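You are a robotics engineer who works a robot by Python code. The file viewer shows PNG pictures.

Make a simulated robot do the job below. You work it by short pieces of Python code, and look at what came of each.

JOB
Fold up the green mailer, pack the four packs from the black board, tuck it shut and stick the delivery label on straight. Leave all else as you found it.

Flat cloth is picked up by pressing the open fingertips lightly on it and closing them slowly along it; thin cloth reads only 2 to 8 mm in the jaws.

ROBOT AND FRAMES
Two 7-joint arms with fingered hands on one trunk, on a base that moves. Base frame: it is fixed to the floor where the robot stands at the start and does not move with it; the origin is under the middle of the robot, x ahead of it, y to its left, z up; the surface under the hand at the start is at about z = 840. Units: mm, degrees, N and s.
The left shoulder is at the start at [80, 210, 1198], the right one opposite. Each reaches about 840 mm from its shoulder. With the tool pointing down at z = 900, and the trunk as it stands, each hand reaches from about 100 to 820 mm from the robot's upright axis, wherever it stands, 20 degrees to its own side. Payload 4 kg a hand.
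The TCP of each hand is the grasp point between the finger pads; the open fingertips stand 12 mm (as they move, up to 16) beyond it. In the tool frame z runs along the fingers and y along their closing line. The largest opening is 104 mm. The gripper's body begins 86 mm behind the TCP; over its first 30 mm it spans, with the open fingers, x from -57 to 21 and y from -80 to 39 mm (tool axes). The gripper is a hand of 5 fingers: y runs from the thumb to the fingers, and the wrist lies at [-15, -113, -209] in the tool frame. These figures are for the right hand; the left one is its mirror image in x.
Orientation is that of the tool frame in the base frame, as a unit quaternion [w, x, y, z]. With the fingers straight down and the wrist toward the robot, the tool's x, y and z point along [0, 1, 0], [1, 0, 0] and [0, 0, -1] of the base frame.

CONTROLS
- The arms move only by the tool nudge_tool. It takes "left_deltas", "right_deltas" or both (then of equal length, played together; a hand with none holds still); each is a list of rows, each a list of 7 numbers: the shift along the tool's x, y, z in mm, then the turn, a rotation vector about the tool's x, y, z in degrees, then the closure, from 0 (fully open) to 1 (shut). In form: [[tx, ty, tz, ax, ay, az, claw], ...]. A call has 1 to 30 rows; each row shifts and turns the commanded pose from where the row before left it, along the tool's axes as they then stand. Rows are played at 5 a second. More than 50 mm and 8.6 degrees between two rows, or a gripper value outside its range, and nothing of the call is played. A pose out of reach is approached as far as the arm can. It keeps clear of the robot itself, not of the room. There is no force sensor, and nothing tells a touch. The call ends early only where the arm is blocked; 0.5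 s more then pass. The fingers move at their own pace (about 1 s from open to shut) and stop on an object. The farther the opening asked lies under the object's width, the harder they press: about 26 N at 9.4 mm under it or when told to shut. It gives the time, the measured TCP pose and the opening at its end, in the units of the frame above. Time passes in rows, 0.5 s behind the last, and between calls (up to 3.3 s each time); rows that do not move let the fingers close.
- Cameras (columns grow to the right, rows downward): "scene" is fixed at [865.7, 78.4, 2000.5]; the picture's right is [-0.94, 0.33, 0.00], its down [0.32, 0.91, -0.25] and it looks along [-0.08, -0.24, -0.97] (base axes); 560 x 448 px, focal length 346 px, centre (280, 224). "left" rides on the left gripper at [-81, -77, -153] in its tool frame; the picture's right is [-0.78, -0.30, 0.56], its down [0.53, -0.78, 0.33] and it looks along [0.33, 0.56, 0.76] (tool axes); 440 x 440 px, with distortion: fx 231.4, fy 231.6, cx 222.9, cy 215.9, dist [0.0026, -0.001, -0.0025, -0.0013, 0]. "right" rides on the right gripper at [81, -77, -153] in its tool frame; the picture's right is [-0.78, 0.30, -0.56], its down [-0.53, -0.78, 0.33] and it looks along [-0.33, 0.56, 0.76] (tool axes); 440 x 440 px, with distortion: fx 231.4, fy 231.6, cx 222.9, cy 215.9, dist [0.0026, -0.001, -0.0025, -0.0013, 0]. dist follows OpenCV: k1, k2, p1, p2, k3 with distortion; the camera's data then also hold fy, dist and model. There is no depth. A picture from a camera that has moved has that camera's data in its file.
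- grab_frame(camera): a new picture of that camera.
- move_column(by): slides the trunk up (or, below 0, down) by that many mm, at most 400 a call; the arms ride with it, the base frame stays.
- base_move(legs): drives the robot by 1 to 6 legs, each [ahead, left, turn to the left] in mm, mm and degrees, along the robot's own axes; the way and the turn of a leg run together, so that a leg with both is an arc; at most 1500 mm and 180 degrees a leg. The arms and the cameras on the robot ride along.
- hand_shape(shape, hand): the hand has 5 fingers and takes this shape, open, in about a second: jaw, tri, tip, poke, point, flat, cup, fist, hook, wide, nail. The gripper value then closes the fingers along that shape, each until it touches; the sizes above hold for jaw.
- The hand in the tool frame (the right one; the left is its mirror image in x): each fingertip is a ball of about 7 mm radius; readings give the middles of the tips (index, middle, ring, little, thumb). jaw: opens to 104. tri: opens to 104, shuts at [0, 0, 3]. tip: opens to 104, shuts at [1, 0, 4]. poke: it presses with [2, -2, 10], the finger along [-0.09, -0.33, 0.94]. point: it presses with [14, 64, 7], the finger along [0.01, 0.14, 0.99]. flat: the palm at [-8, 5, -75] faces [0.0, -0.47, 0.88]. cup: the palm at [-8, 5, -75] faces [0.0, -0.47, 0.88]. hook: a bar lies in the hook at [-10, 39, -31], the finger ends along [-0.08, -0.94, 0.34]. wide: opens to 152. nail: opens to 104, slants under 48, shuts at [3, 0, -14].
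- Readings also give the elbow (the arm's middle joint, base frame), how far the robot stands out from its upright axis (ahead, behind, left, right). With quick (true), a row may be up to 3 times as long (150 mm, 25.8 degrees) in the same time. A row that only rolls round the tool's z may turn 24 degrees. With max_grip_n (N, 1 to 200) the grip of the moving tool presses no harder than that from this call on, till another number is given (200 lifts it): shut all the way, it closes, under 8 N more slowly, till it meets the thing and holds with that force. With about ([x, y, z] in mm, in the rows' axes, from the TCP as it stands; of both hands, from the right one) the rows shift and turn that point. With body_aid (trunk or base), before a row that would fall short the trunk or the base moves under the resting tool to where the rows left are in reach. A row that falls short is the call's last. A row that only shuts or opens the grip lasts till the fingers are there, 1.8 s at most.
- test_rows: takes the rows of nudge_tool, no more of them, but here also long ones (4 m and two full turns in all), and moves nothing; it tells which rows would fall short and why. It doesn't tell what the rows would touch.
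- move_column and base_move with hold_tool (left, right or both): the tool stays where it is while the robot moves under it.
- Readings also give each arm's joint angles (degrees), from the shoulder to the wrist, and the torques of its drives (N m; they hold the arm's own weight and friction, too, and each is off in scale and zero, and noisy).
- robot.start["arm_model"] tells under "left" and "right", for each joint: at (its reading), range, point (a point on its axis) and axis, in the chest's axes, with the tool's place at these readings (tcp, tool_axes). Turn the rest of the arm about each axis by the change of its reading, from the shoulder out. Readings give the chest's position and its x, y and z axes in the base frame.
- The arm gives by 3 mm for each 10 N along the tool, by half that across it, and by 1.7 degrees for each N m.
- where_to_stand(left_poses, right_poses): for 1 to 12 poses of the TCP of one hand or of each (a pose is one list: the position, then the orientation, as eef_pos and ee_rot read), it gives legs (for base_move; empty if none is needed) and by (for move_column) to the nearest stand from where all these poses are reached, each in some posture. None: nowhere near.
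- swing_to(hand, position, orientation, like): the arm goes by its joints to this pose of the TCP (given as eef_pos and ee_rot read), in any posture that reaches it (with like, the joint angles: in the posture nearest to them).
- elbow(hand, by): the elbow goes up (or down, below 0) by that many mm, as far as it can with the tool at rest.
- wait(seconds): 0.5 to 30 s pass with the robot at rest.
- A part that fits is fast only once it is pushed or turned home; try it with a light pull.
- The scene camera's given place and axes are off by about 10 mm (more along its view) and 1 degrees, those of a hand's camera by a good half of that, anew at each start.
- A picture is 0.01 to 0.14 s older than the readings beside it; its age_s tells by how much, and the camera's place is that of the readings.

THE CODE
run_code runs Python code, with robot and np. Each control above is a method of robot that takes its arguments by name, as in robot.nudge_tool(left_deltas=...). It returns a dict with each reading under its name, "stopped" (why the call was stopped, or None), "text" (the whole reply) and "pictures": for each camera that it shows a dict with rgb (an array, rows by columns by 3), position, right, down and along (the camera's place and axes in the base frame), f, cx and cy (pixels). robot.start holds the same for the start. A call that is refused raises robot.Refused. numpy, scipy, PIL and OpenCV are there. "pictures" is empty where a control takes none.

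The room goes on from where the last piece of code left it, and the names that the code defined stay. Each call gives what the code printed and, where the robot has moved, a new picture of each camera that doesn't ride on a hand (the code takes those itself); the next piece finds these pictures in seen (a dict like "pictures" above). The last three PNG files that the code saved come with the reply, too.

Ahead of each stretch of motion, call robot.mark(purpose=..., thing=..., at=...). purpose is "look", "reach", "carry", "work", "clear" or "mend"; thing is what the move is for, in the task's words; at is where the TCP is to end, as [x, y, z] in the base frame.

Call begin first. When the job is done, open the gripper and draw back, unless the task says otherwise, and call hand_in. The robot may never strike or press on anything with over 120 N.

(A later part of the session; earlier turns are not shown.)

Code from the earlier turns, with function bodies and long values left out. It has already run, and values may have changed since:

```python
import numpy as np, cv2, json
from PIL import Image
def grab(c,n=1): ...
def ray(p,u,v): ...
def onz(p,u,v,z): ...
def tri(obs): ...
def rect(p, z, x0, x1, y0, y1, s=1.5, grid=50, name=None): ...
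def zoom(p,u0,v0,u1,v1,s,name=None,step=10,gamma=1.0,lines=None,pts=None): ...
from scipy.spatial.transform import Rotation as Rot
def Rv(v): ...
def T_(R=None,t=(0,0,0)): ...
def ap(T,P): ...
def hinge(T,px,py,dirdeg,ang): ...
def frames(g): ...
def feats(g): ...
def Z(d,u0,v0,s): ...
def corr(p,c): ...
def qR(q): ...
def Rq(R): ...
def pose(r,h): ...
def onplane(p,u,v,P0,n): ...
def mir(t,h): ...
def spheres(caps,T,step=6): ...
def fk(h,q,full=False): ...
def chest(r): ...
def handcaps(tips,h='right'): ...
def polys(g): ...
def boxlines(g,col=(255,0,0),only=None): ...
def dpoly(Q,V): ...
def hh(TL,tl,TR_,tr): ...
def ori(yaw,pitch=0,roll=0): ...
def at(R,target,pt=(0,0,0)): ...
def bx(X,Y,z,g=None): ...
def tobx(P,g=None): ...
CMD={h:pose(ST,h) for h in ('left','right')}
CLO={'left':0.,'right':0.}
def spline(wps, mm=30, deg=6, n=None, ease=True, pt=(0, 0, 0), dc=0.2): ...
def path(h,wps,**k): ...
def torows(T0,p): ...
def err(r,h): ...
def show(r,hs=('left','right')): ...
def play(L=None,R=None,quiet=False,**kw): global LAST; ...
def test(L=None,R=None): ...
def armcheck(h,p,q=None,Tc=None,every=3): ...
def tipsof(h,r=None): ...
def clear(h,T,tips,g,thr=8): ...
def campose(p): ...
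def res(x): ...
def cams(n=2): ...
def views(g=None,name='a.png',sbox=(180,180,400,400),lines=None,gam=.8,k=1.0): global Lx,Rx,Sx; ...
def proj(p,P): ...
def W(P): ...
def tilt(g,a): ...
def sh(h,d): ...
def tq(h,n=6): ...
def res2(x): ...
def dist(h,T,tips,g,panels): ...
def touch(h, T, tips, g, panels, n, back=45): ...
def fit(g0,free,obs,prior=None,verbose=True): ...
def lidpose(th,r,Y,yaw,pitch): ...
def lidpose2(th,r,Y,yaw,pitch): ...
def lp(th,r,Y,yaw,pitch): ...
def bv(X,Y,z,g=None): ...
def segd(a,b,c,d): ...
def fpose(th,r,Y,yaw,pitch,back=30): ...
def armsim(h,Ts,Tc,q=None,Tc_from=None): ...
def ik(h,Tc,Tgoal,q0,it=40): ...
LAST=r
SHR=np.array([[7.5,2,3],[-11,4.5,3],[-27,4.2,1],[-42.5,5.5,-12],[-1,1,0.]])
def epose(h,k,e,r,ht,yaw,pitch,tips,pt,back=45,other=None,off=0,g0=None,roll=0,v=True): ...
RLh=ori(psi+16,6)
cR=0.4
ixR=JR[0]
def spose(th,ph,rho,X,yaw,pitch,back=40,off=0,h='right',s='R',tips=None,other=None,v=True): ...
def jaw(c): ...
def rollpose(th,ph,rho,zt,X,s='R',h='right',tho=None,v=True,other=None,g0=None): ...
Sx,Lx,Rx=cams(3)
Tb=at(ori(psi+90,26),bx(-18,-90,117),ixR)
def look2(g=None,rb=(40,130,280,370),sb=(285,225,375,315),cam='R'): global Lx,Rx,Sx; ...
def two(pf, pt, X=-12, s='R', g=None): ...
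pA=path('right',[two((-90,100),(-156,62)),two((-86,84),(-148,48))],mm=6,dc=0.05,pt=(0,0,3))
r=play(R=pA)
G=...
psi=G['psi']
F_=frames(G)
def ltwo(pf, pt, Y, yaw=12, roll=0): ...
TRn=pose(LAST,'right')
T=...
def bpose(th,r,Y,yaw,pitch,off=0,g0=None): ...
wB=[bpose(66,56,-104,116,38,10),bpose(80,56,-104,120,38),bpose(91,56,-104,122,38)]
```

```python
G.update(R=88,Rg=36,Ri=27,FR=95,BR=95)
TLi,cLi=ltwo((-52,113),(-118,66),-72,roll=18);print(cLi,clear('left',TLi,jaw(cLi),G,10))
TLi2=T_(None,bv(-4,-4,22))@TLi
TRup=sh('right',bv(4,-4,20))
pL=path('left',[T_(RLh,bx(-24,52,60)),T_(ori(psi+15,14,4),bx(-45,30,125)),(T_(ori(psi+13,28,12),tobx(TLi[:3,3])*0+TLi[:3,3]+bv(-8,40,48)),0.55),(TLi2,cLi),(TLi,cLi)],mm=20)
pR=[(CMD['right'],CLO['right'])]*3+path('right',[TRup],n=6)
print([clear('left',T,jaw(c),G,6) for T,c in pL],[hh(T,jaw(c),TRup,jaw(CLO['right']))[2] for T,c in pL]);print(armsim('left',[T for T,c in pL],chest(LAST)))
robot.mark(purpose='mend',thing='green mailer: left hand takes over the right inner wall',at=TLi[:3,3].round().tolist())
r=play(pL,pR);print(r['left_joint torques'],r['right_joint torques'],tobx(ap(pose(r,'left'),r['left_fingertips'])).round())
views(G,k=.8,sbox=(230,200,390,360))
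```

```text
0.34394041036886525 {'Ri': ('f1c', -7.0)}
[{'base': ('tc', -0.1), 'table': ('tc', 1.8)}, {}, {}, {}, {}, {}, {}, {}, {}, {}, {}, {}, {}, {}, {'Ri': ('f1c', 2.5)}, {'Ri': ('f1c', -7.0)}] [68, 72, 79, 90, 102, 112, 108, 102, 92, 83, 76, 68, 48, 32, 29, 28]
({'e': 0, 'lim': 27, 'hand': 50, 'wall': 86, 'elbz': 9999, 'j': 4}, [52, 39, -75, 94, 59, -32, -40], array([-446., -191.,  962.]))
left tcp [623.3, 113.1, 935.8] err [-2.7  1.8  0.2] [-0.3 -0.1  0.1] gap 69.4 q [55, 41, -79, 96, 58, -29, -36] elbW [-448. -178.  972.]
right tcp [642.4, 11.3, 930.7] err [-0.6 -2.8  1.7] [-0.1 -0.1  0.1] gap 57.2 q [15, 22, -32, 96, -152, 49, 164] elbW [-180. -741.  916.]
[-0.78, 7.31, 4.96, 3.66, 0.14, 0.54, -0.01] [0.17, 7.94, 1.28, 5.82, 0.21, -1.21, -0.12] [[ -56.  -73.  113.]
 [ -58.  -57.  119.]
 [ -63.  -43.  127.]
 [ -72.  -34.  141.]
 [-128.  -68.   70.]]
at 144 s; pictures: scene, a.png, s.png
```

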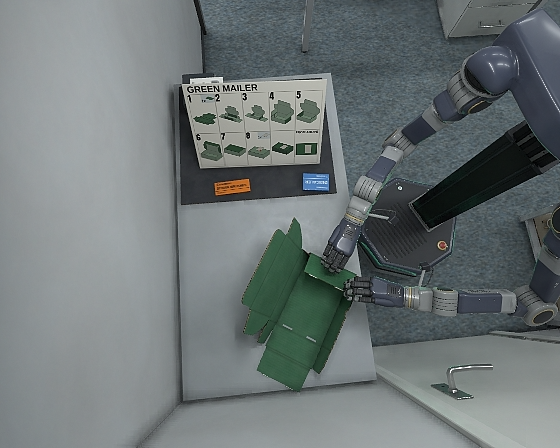

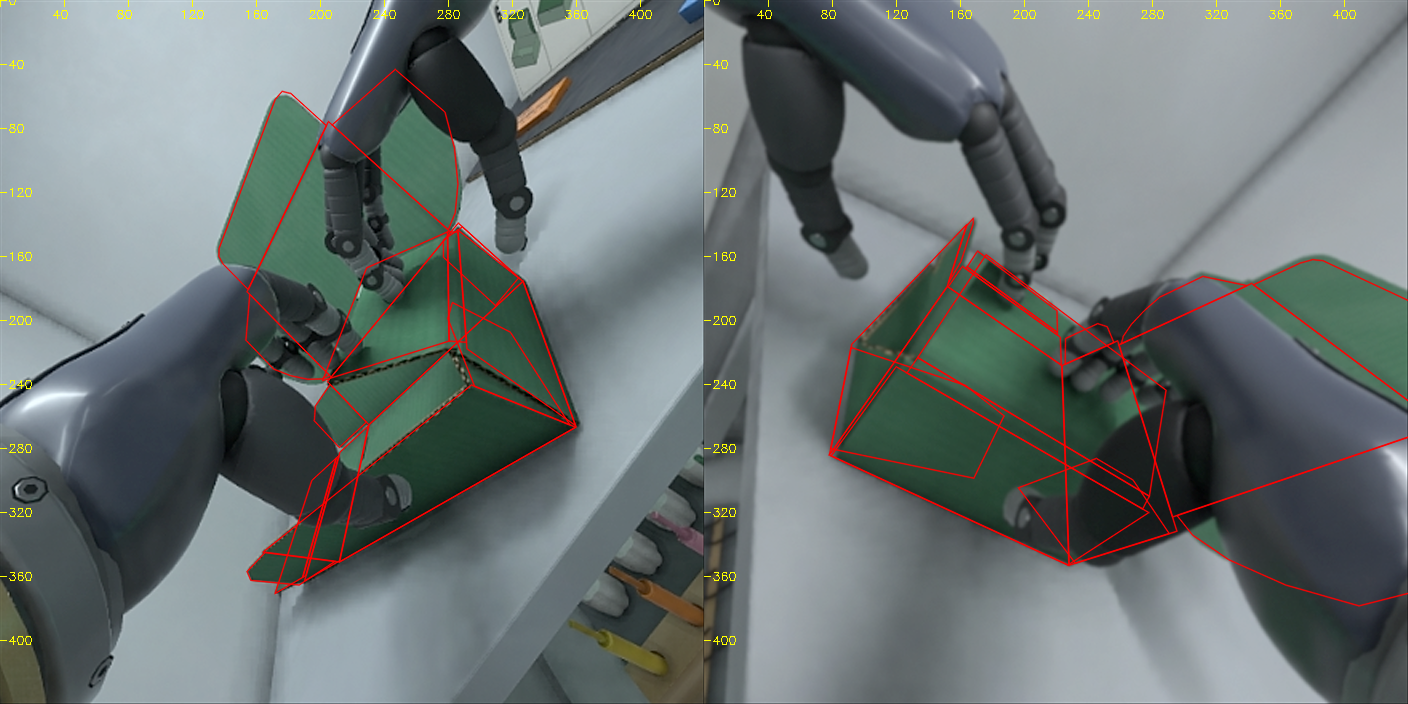

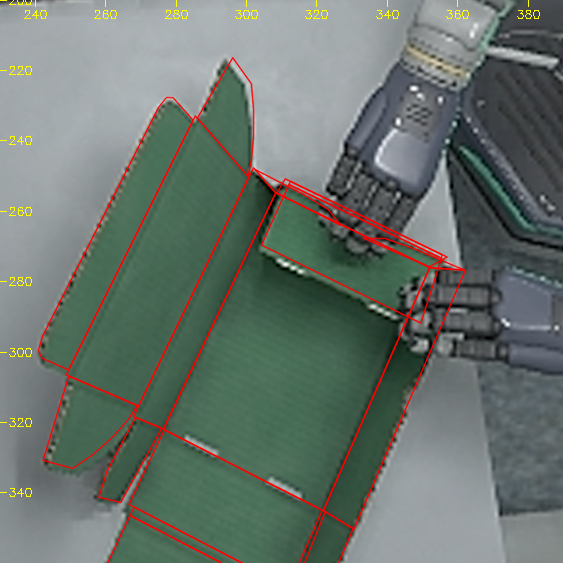

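```python
wB=[bpose(66,56,-104,116,38,8),bpose(80,56,-104,119,38),bpose(91,56,-104,121,38)]
pR=path('right',[(sh('right',bv(6,-20,22)),0.5),(at(ori(psi+96,33),bx(45,-170,112),SHR[0]),0.9),(at(ori(psi+104,36),bx(115,-205,70),SHR[0]),1.0),(at(ori(psi+110,38),bx(148,-180,40),SHR[0]),1.0),(wB[0],1.0)],mm=20)
print([clear('right',T,jaw(c),G,8) for T,c in pR]);print(armsim('right',[T for T,c in pR]+wB,chest(LAST)))
t=robot.test_rows(right_deltas=torows(CMD['right'],pR[:30]));print(t['text'][:60])
```

```text
66 WR palm -27.4 [ 143. -104.   35.] {'WR': ('palm', 8.1)}
80 lid f0a -8.9 [ 107. -104.   54.] {'B': ('f0b', 2.5), 'lid': ('f0a', 0.0), 'WR': ('f0a', 0.4)}
91 lid f0b -2.8 [  91. -104.   58.] {'B': ('f0b', 0.8), 'lid': ('f0b', 0.0), 'Ri': ('f0b', 8.8), 'WR': ('f0b', 3.4)}
[{'Ri': ('f1c', 6.5)}, {}, {}, {}, {}, {}, {}, {'WR': ('f3b', 4.4)}, {}, {}, {}, {}, {'sheet': ('wr', 39.8)}, {}, {}, {}, {}, {}]
({'e': 0, 'lim': 7, 'hand': 466, 'wall': 680, 'elbz': 156, 'j': 7}, [20, 47, -22, 44, -90, 68, 95], array([ -72., -735.,  980.]))
every row is in reach
right fingertips at the last pose, as
at 144 s; pictures: scene
```

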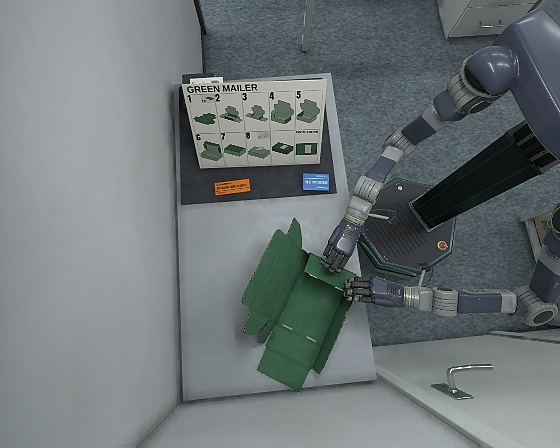

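```python
pR=path('right',[(sh('right',bv(4,-22,22)),0.5),(at(ori(psi+96,33),bx(38,-180,110),SHR[0]),0.9),(at(ori(psi+102,36),bx(112,-212,62),SHR[0]),1.0),(at(ori(psi+109,38),bx(148,-180,38),SHR[0]),1.0),(wB[0],1.0)],mm=20)
print([clear('right',T,jaw(c),G,8) for T,c in pR])
robot.mark(purpose='reach',thing='green mailer: behind the back wall',at=wB[0][:3,3].round().tolist())
r=play(R=pR)
views(G,k=.8,sbox=(230,200,390,360))
```

```text
[{'Ri': ('f1c', 6.9)}, {}, {}, {}, {}, {}, {}, {}, {}, {}, {}, {}, {'sheet': ('wr', 39.0)}, {}, {}, {}, {}, {}]
right tcp [769.1, -88.7, 879.8] err [ 0.2 -2.2  3.6] [-0.2 -0.3  0.1] gap 0.0 q [21, 50, -21, 35, -87, 67, 88] elbW [ -59. -741.  994.]
at 148 s; pictures: scene, a.png, s.png
```

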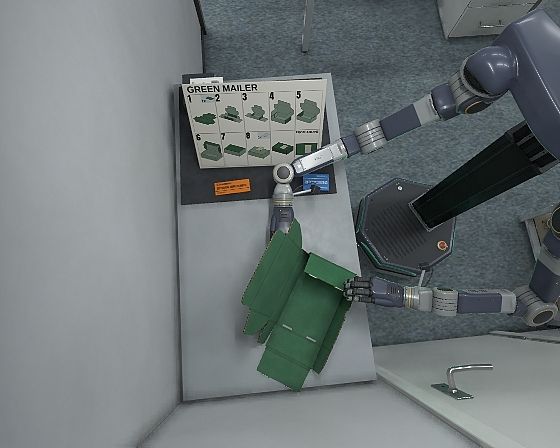

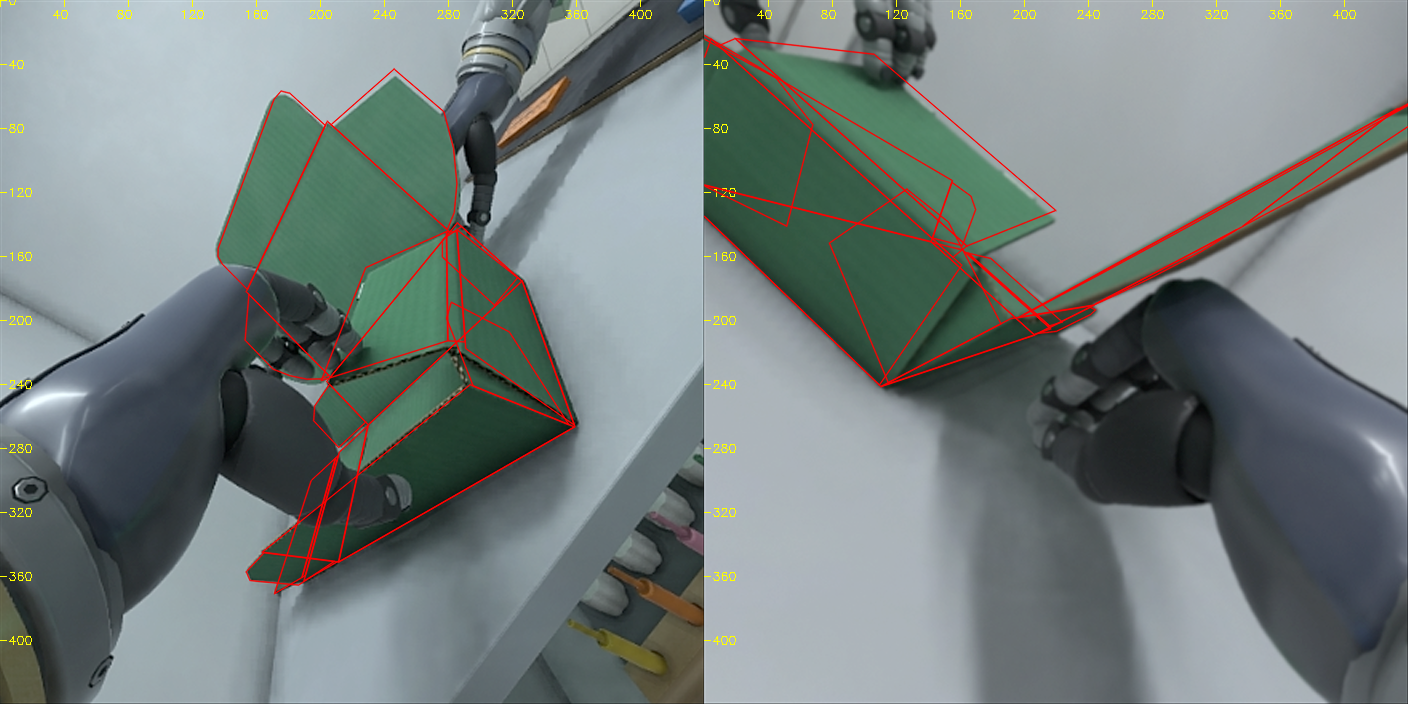

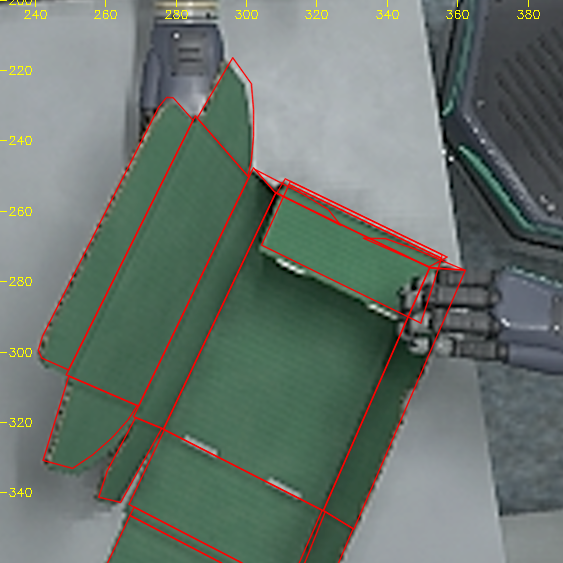

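```python
pR=path('right',wB[1:],n=9,pt=SHR[0]);pL=path('left',[sh('left',bv(12,0,-1)),sh('left',bv(37,0,-3))],n=9)
robot.mark(purpose='work',thing='green mailer: hold front and back walls upright',at=wB[-1][:3,3].round().tolist())
r=play(pL,pR);print(r['left_joint torques'],r['right_joint torques'],tobx(ap(pose(r,'left'),r['left_fingertips'])).round())
views(dict(G,F=89,B=89,FR=90,BR=90),k=.9,sbox=(230,200,390,360))
```

```text
left tcp [651.8, 86.6, 932.8] err [-0.1  1.7  0.2] [-0.3  0.   0.1] gap 67.9 q [45, 42, -75, 90, 53, -28, -31] elbW [-418. -185.  969.]
right tcp [730.9, -51.6, 900.6] err [-1.8 -3.2  1.3] [-0.2 -0.1 -0.2] gap 0.0 q [21, 46, -24, 47, -90, 68, 97] elbW [ -72. -744.  978.]
[-1.03, 7.8, 4.85, 3.99, 0.16, 0.62, 0.02] [-0.46, 12.56, 1.35, 6.41, 1.12, 0.03, 0.0] [[-17. -71. 110.]
 [-20. -55. 116.]
 [-24. -41. 124.]
 [-33. -32. 138.]
 [-87. -65.  68.]]
at 151 s; pictures: scene, a.png, s.png
```

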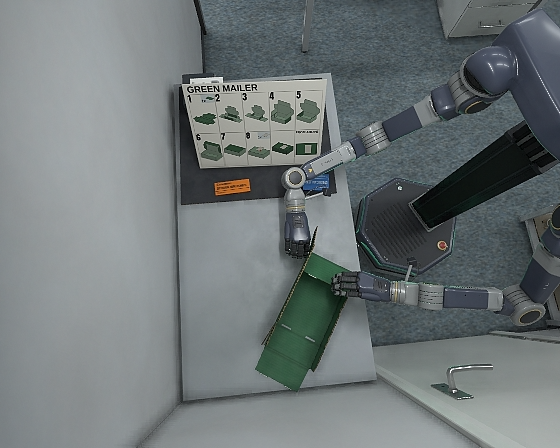

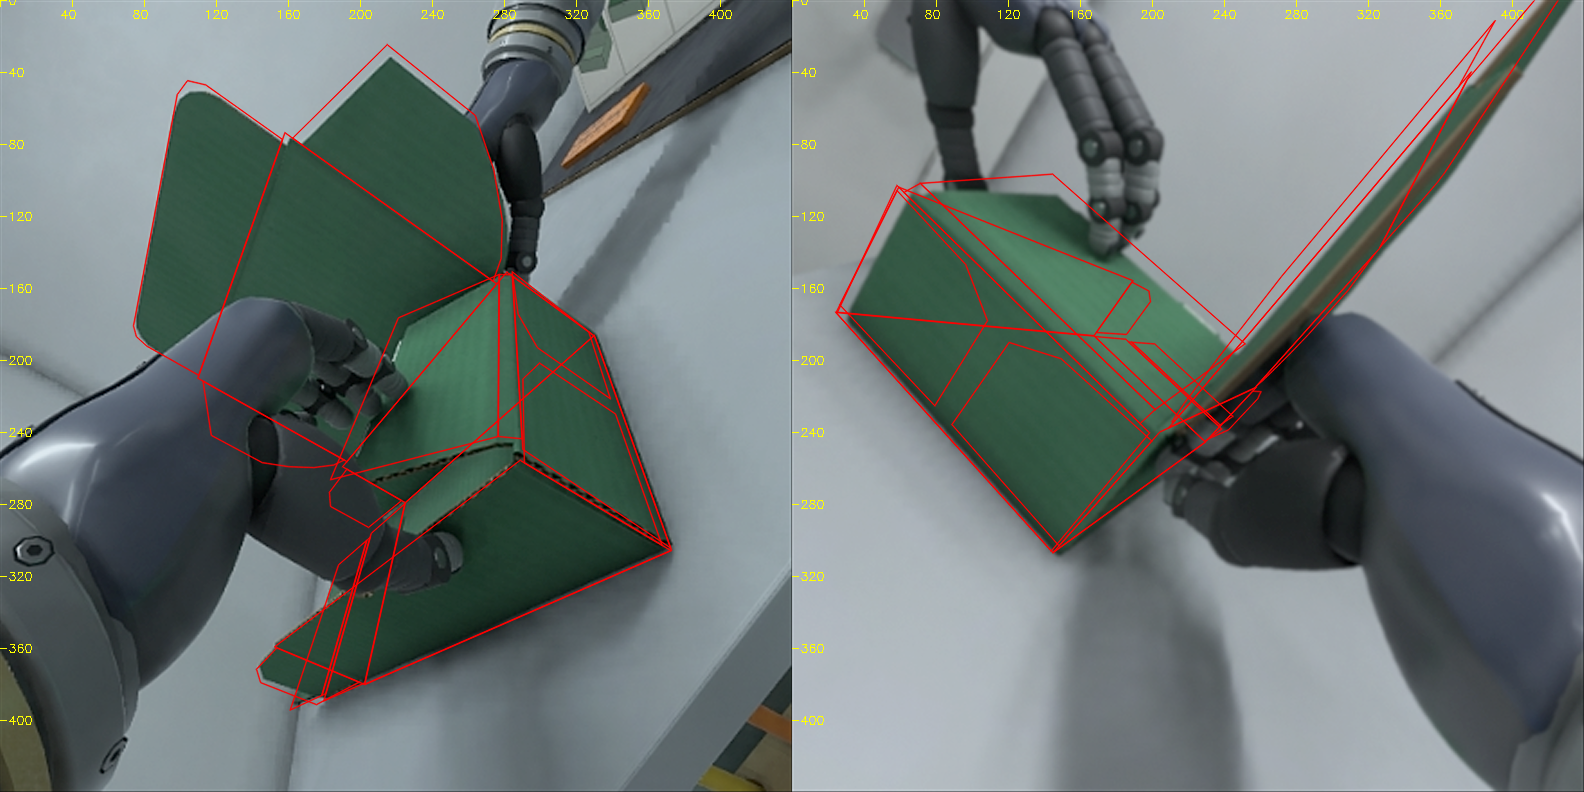

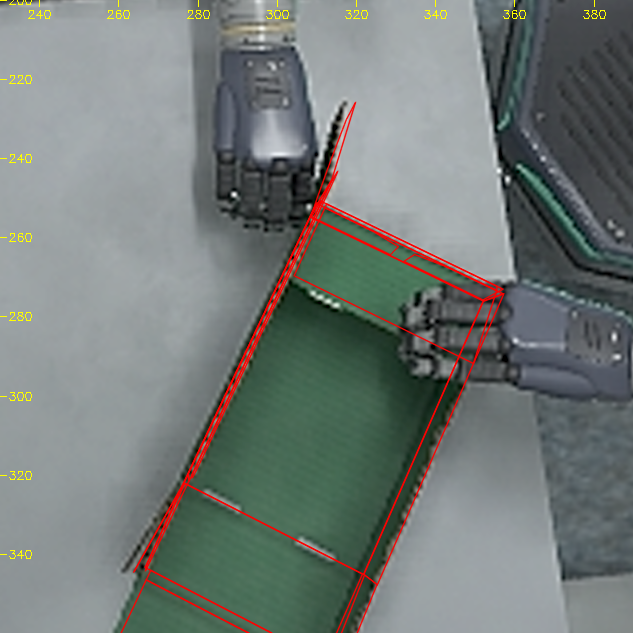

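```python
G=fit(dict(G,F=89,B=89,FR=90,BR=90,R=90,Rg=45,Ri=25),['X','Y','psi','F','B','Ri'],[(Lx,Z(dict(cFR=(668,548),cBR=(596,336),w1R=(391,57),lfR=(287,145),ioBR=(407,328)),0,0,1.8)),(Rx,Z(dict(cBR=(264,550),cFR=(57,318),ioFR=(266,197)),0,0,1.8)),
 (Sx,Z(dict(slotBL=(223,501),slotFL=(315,546)),230,200,3.96))],prior=dict(X=4,Y=4,psi=1));psi=G['psi']
def lpose(pf,pt,tilt,h='left'):
    # index and thumb centres in box coordinates; tilt: roll about the closing line
    a=bx(*pf);b=bx(*pt);L=np.linalg.norm(a-b);c=float(np.clip((59-np.sqrt(L*L-36)/2)/52,0,1));J=mir(jaw(c),h)
    d=J[0]-J[4];d/=np.linalg.norm(d);e=(a-b)/L
    def fr(u,z): z=z-u*(z@u);z/=np.linalg.norm(z);return np.stack([u,z,np.cross(u,z)],1)
    R=Rv(e*tilt)@fr(e,np.array([0,0,-1.]))@fr(d,np.array([0,0,1.])).T
    return at(R,a,J[0]),c
t0=tobx(ap(pose(LAST,'left'),LAST['left_fingertips']));print(t0.round(),tobx(ap(CMD['left'],LAST['left_fingertips'])).round())
def ipt(ab,rho,X,th=90):
    g=dict(G,R=th,Rg=(ab-th)/2,Ri=(ab-th)/2);return tobx(ap(frames(g)['Ri'],[rho,X,-9])),g
wL=[]
for ab,rho,zt,tl in ((180,55,52,8),(200,56,42,0),(222,56,32,-4)):
    p,g=ipt(ab,rho,-20);T,c=lpose(p,(-89.5,p[1]+2,zt),tl);wL.append((T,c));print(ab,p.round(),round(c,2),clear('left',T,jaw(c),g,4),hh(T,jaw(c),CMD['right'],SHR))
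print(np.degrees(Rot.from_matrix(wL[0][0][:3,:3]@CMD['left'][:3,:3].T).magnitude()),armsim('left',[T for T,c in wL],chest(LAST)))
```

```text
X=741.1(0.6) Y=94.5(0.6) psi=-46.0(0.2) F=89.0(30.0) B=87.6(0.7) Ri=22.9(0.8) rms 2.02 {'lfR': [0.8, -5.7]}
[[-20. -74. 110.]
 [-22. -57. 116.]
 [-27. -44. 124.]
 [-36. -35. 138.]
 [-90. -69.  68.]] [[-18. -75. 110.]
 [-21. -59. 116.]
 [-25. -45. 124.]
 [-34. -36. 138.]
 [-89. -70.  68.]]
180 [-20. -60.  88.] 0.38 {'F': ('tc', -1.4), 'Ri': ('f0c', -1.0)} ('f0c', 'f0b', 102)
200 [-20. -59.  68.] 0.42 {'F': ('tc', -1.3), 'Ri': ('f0c', -1.0)} ('f0c', 'f0b', 102)
222 [-20. -66.  46.] 0.45 {'F': ('tc', -1.1), 'Ri': ('f0c', -1.0)} ('f0b', 'f0b', 97)
15.138911705999718 ({'e': 0, 'lim': 61, 'hand': 53, 'wall': 94, 'elbz': 9999, 'j': 4}, [29, 60, -72, 63, 86, -51, -36], array([-333., -150., 1044.]))
at 151 s; pictures: none, as the robot has not moved
```

```python
pL=path('left',wL,mm=8,deg=4,dc=0.05,pt=(0,0,3))
robot.mark(purpose='work',thing='green mailer: roll the right inner wall over the ears',at=wL[-1][0][:3,3].round().tolist())
r=play(pL);print(r['left_joint torques'],tobx(ap(pose(r,'left'),r['left_fingertips'])).round())
views(dict(G,R=90,Rg=66,Ri=66),k=.9,sbox=(230,200,390,360))
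```

```text
left tcp [658.7, 92.9, 882.7] err [0.6 1.3 0.4] [-0.  -0.1  0.4] gap 56.9 q [31, 62, -75, 65, 88, -49, -35] elbW [-335. -145. 1048.]
[-0.57, 11.57, 5.57, 2.81, 0.23, 0.32, -0.05] [[-20. -64.  47.]
 [-21. -48.  46.]
 [-22. -31.  48.]
 [-24. -14.  58.]
 [-90. -63.  33.]]
at 153 s; pictures: scene, a.png, s.png
```

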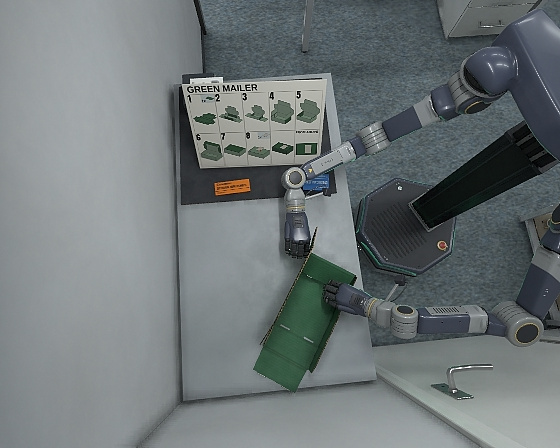

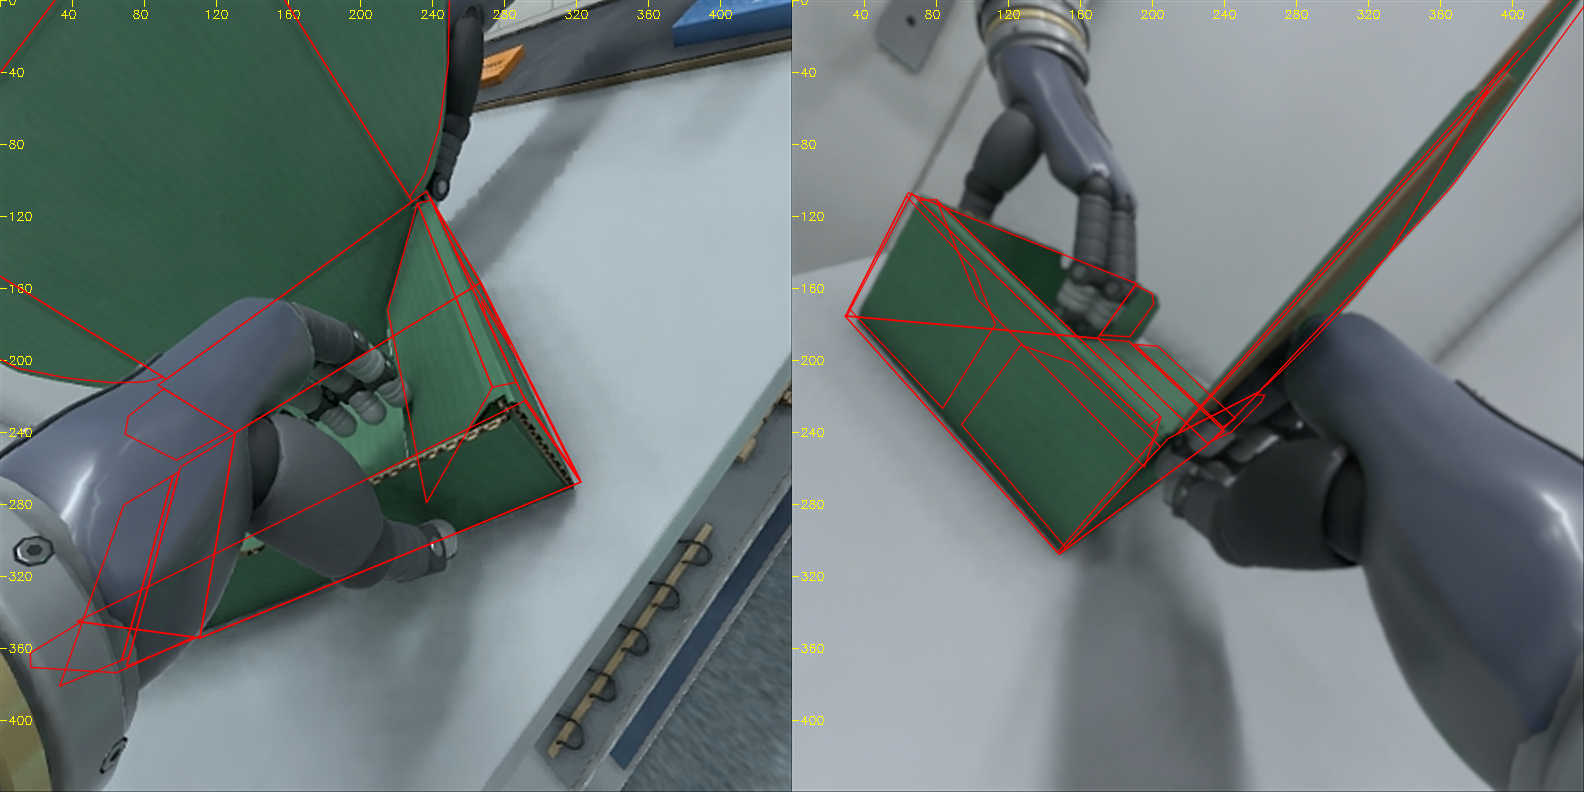

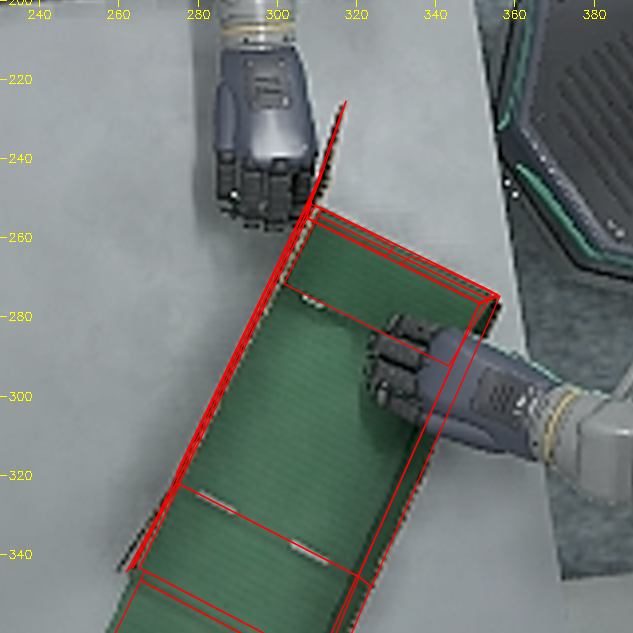

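```python
G.update(X=G['X']-1.5,Y=G['Y']+1,F=87,B=87,R=90,Rg=66,Ri=66);
RRo=ori(psi+90,38)
To=at(RRo,bx(-12,-120-9,32),SHR[0]);To,k,nm,s=touch('right',To,SHR,G,['R'],bv(0,1,0),back=30);print(nm,s)
pR=path('right',[at(ori(psi+117,38),bx(112,-125,56),SHR[0]),at(ori(psi+108,38),bx(108,-200,50),SHR[0]),at(ori(psi+96,38),bx(40,-205,40),SHR[0]),T_(None,bv(0,-22,0))@To,To],mm=20)
print([clear('right',T,SHR,dict(G,B=84),6) for T,c in pR]);print(armsim('right',[T for T,c in pR],chest(LAST)),hh(CMD['left'],jaw(CLO['left']),To,SHR))
wL=[]
for ab,rho,X,zt,tl in ((236,56,-28,26,-5),(252,55,-34,21,-7),(266,54,-38,20,-8)):
    p,g=ipt(ab,rho,X);T,c=lpose(p,(X-76,p[1]+3,zt),tl);wL.append((T,c));print(ab,p.round(),round(c,2),clear('left',T,jaw(c),g,5),hh(T,jaw(c),To,SHR))
print(armsim('left',[T for T,c in wL],chest(LAST)))
t=robot.test_rows(right_deltas=torows(CMD['right'],pR[:30]));print(t['text'][:200])
```

```text
f1b -7.5
[{'B': ('f0b', -1.0), 'lid': ('f0b', -2.6), 'WR': ('f0a', -3.4)}, {}, {}, {}, {}, {}, {}, {}, {}, {}, {}, {}, {}, {}, {'R': ('f1b', 0.2), 'FR': ('f0b', 2.7), 'BR': ('f1b', 1.8)}]
({'e': 0, 'lim': 26, 'hand': 481, 'wall': 696, 'elbz': 9999, 'j': 5}, [22, 10, -35, 91, -138, 30, 143], array([-239., -759.,  899.])) ('f0c', 'f0b', 54)
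236 [-28. -74.  35.] 0.4 {'Ri': ('f0c', -1.0)} ('f0b', 'f0b', 47)
252 [-34. -87.  26.] 0.4 {'Ri': ('f0c', -1.0)} ('f0b', 'f0b', 37)
266 [ -38. -100.   21.] 0.41 {'Ri': ('f0c', -1.0)} ('f0b', 'f0b', 27)
({'e': 0, 'lim': 58, 'hand': 49, 'wall': 87, 'elbz': 9999, 'j': 6}, [29, 64, -78, 66, 84, -57, -25], array([-325., -143., 1060.]))
every row is in reach
right fingertips at the last pose, as now bent (base frame): [[636.0, 7.0, 874.0], [646.0, -6.0, 874.0], [657.0, -19.0, 877.0], [663.0, -35.0, 887.0], [636.0, -3.0, 871.0]]
at 153 s; pictures: scene
```

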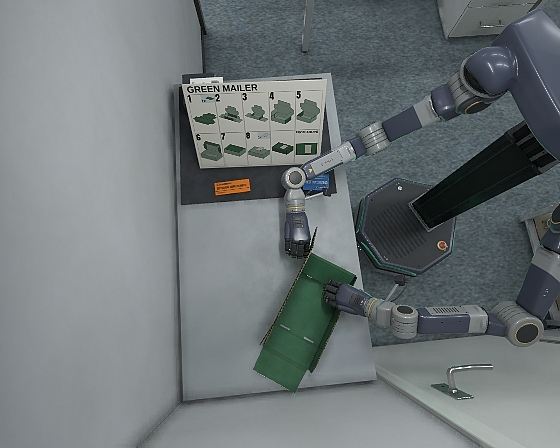

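```python
robot.mark(purpose='reach',thing='green mailer: back the right outer wall',at=To[:3,3].round().tolist())
r=play(R=pR)
pL=path('left',wL,mm=6,deg=4,dc=0.05,pt=(0,0,3))
robot.mark(purpose='work',thing='green mailer: press the right inner wall out against the ears',at=wL[-1][0][:3,3].round().tolist())
r=play(pL);print(r['left_joint torques'],tobx(ap(pose(r,'left'),r['left_fingertips'])).round(),[l for l in r['text'].split('\n') if not l.startswith(('left_','right_','chest','trunk','robot x','stands','clock'))])
Sx,Lx,Rx=cams(3)
Image.fromarray(np.hstack([zoom(Lx,100,80,340,320,3.2,None,20,gamma=.55)[:760],zoom(Sx,290,235,370,315,9.6,None,10,gamma=.55)[:760]])).save('a.png')
zoom(Rx,0,60,380,440,2,'b.png',20,gamma=.7,lines=boxlines(dict(G,Rg=90,Ri=88)))
```

```text
right tcp [636.5, -2.2, 874.7] err [ 0.6 -3.7  1.6] [-0.1 -0.4 -0. ] gap 0.0 q [22, 10, -35, 92, -137, 30, 141] elbW [-245. -761.  899.]
left tcp [619.9, 86.3, 865.8] err [1.7 2.2 2.3] [-0.2 -0.4  0.5] gap 62.2 q [30, 65, -80, 67, 86, -56, -25] elbW [-327. -140. 1064.]
[-2.43, 9.6, 4.03, 3.42, 0.81, -0.44, 0.0] [[ -39.  -95.   23.]
 [ -39.  -80.   21.]
 [ -39.  -63.   23.]
 [ -39.  -48.   32.]
 [-116.  -95.   22.]] ["left joints allow a turn about the tool's z of: [60.0, -160.0]"]
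at 160 s; pictures: scene, a.png, b.png
```

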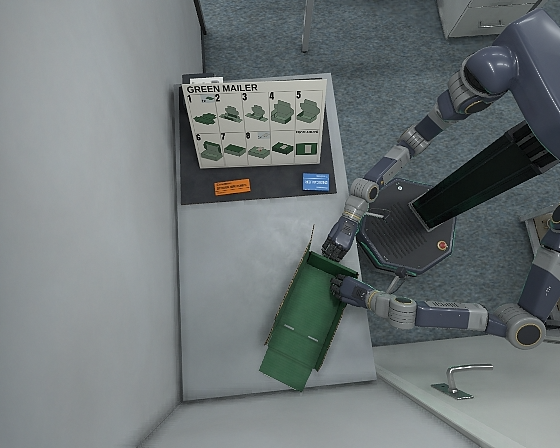

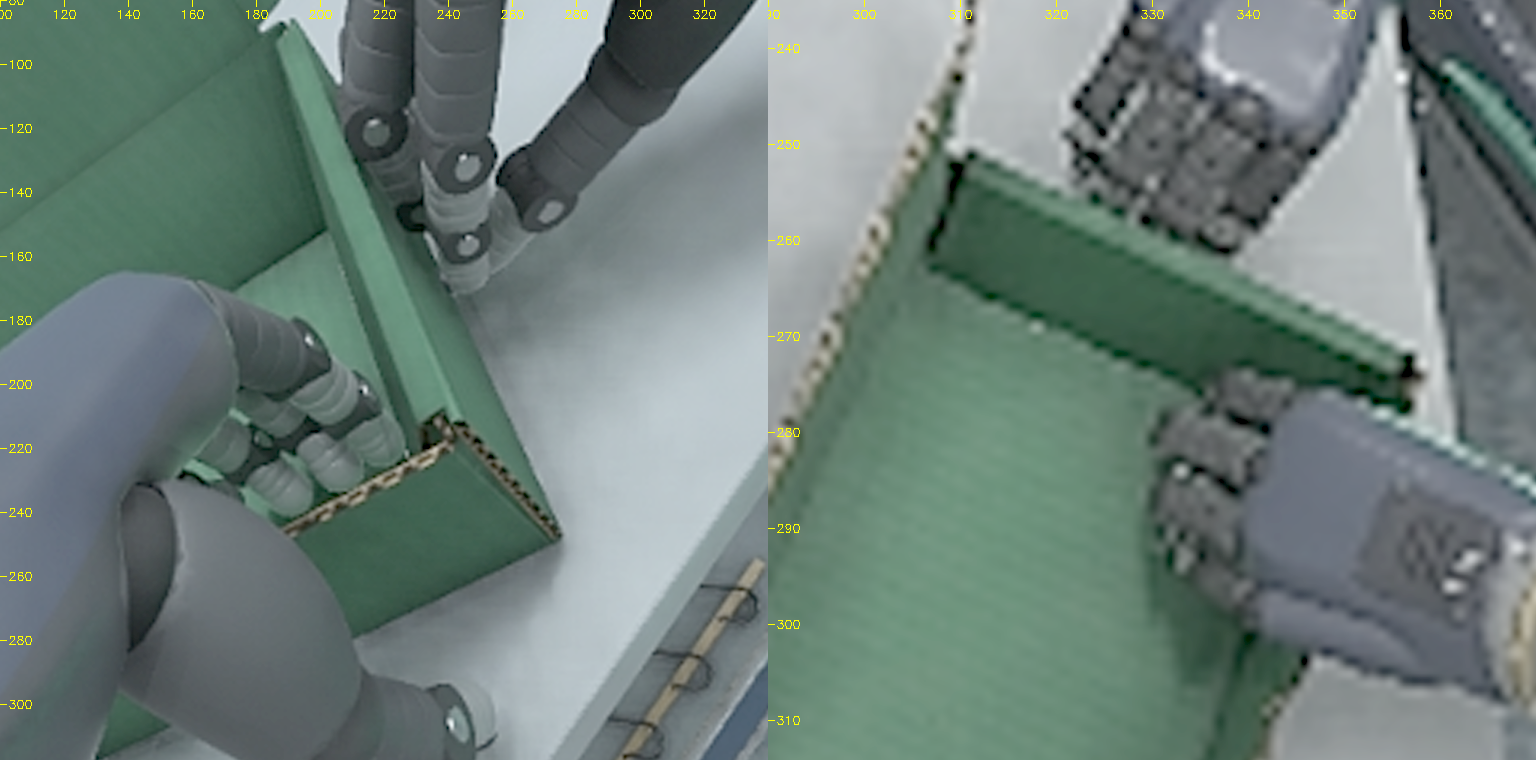

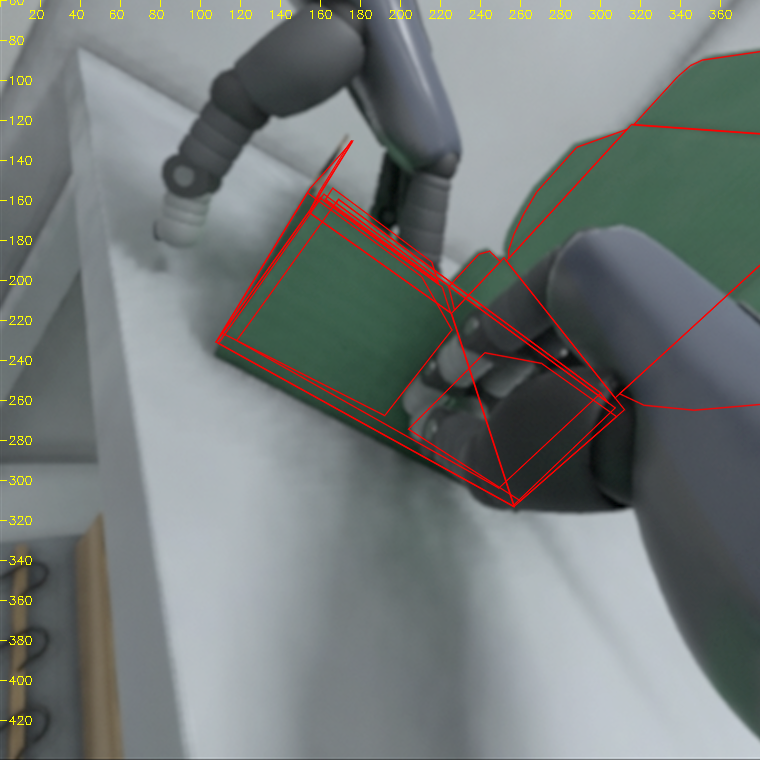

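```python
Sx2=Sx
G=fit(dict(G,Rg=80,Ri=85,B=83),['X','Y','psi','R','Ri','F'],[(Lx,Z(dict(cFR=(561,538),cBR=(327,229),ftR=(457,436)),100,80,3.2)),(Rx,Z(dict(cFR=(216,354),cBR=(514,505)),0,60,2)),
 (Sx,Z(dict(ioBR=(160,258),irBR=(190,172)),290,235,9.6))],prior=dict(X=6,Y=6,psi=4,R=5,Ri=10,F=3))
zoom(Sx,240,215,385,400,5,'a.png',20,gamma=.7,lines=boxlines(G))
```

```text
X=733.3(0.8) Y=102.5(2.4) psi=-40.6(1.0) R=80.9(2.5) Ri=94.1(2.6) F=86.4(0.7) rms 4.01 {'cBR': [-1.0, -5.0]}
at 160 s; pictures: a.png
```

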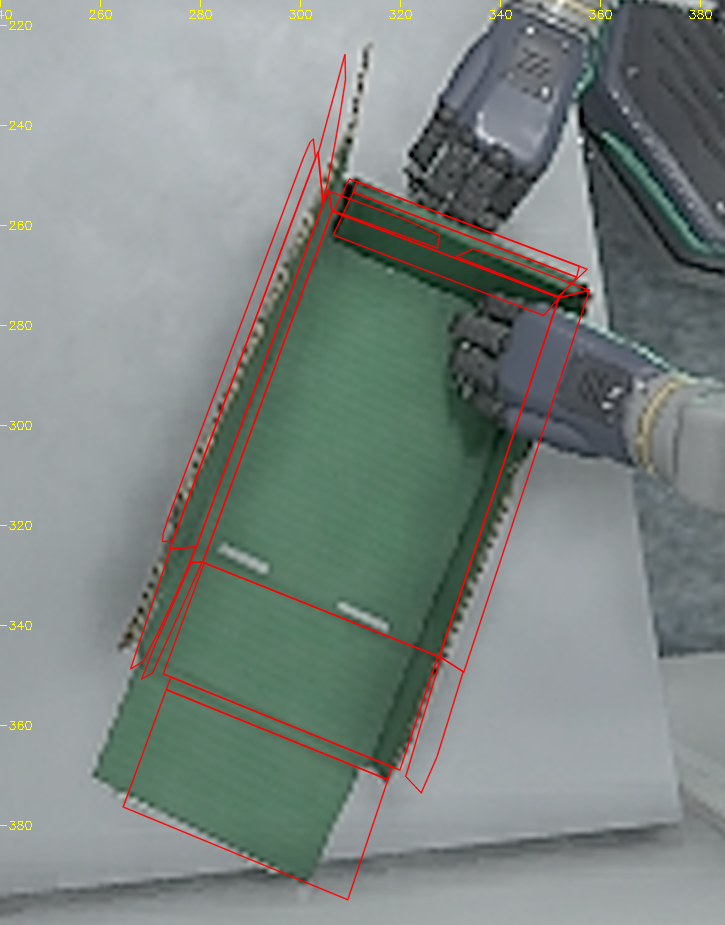

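```python
G=fit(dict(G,R=88,Rg=85,Ri=85,B=84),['X','Y','psi','R','Ri','F','B'],[(Lx,Z(dict(cFR=(561,538),ftR=(457,436)),100,80,3.2)),(Rx,Z(dict(cFR=(216,354),cBR=(514,505)),0,60,2)),
 (Sx,Z(dict(ioBR=(160,262),irBR=(190,172),irFR=(640,385)),290,235,9.6)|Z(dict(slotBL=(243,557),slotFL=(363,615),ioBL=(93,774),ioFL=(310,883),w1R=(369,46),w1L=(123,648)),240,215,5))],prior=dict(X=10,Y=10,psi=6,R=5,Ri=10,F=3));psi=G['psi']
F_=frames(G);print('tip',tobx(ap(F_['Ri'],[73,0,0])).round(),'L',tobx(ap(pose(LAST,'left'),LAST['left_fingertips'])).round()[0],'R',tobx(ap(pose(LAST,'right'),LAST['right_fingertips'])).round()[:3],LAST['left_fingertips'][0])
Image.fromarray(np.hstack([zoom(Lx,100,80,340,320,2.6,None,20,gamma=.55,lines=boxlines(G))[:620],zoom(Sx,290,235,370,315,7.8,None,10,gamma=.55,lines=boxlines(G))[:620]])).save('a.png')
```

```text
X=735.2(0.5) Y=94.7(0.4) psi=-44.1(0.1) R=88.9(1.6) Ri=81.6(1.5) F=87.0(0.7) B=85.5(0.4) rms 1.42 {'irFR': [-2.5, -1.5]}
tip [  0. -96.   4.] L [-39. -90.  23.] R [[  -9. -135.   34.]
 [   8. -140.   34.]
 [  26. -139.   36.]] [-4.1, 37.8, 4.0]
at 160 s; pictures: a.png
```

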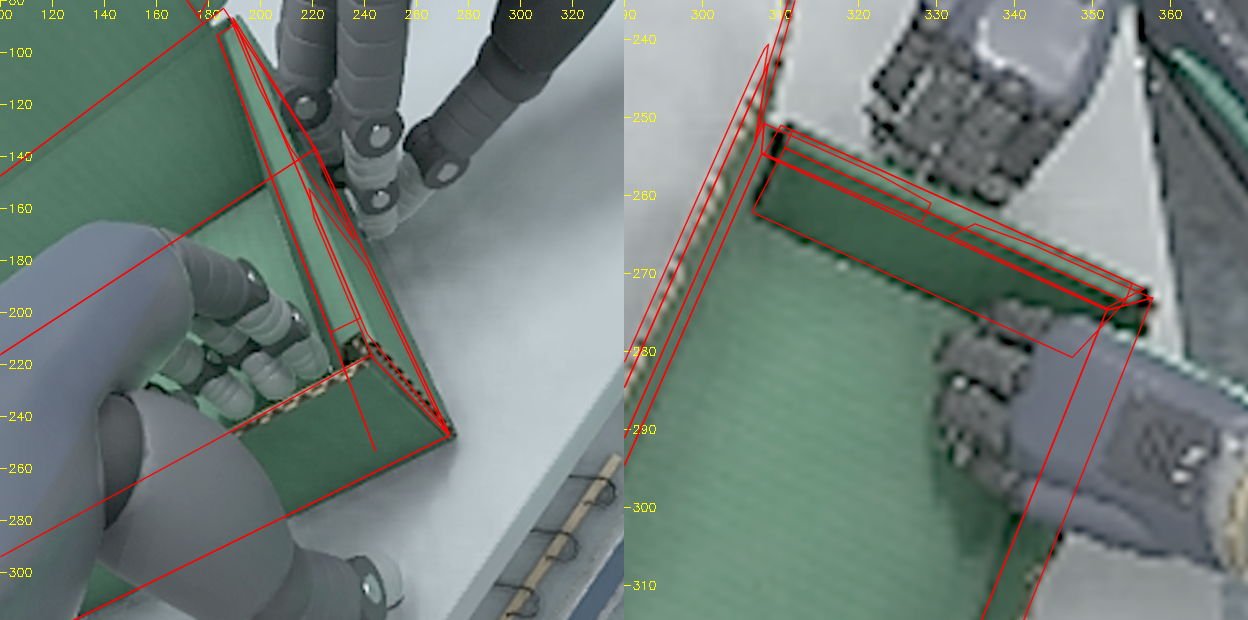

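```python
To=at(ori(psi+90,40),bx(-44,-129,22),SHR[0]);To,k,nm,s=touch('right',To,SHR,dict(G,R=90),['R'],bv(0,1,0),back=30);To=T_(None,bv(0,3,0))@To;print(nm,s)
p=(-34,-113,20);T,c=lpose(p,(-112,-109,19),-8);print(hh(T,jaw(c),To,SHR),clear('left',T,jaw(c),dict(G,R=90,Rg=90,Ri=90),5))
pR=path('right',[To],n=4);pL=[(CMD['left'],CLO['left'])]*3+path('left',[(T,c)],n=7,ease=False)
r=play(pL,pR);print(r['left_joint torques'],tobx(ap(pose(r,'left'),r['left_fingertips'])).round()[0],tobx(ap(pose(r,'right'),r['right_fingertips'])).round()[0])
Sx,Lx,Rx=cams(3);g=dict(G,R=90,Rg=90,Ri=90)
Image.fromarray(np.hstack([zoom(Lx,100,80,340,320,3.2,None,20,gamma=.55)[:760],zoom(Sx,290,235,370,315,9.6,None,10,gamma=.55)[:760]])).save('a.png')
Image.fromarray(np.hstack([zoom(Rx,60,100,360,400,2,None,20,gamma=.7,lines=boxlines(g))[:600],zoom(Sx,240,215,385,400,600/185,None,20,gamma=.7,lines=boxlines(g))[:600]])).save('b.png')
```

```text
f1b -6.7
('f0b', 'f1b', 4) {'R': ('f0c', 0.9), 'Rg': ('f0a', -2.7), 'Ri': ('f0b', -8.0), 'FR': ('f0c', 0.7)}
left tcp [611.6, 80.1, 865.2] err [ 3.7 11.8  2.7] [ 0.4 -0.6  1.7] gap 62.5 q [31, 64, -82, 71, 81, -54, -18] elbW [-332. -139. 1065.]
right tcp [615.7, 12.4, 865.4] err [ 1.4 -9.9  2.4] [-0.1 -0.2 -1. ] gap 0.0 q [22, 6, -36, 92, -134, 26, 136] elbW [-260. -762.  900.]
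[-7.28, 5.41, 2.0, 7.0, 2.36, -0.18, 0.01] [ -40. -100.   23.] [ -33. -136.   25.]
at 168 s; pictures: scene, a.png, b.png
```

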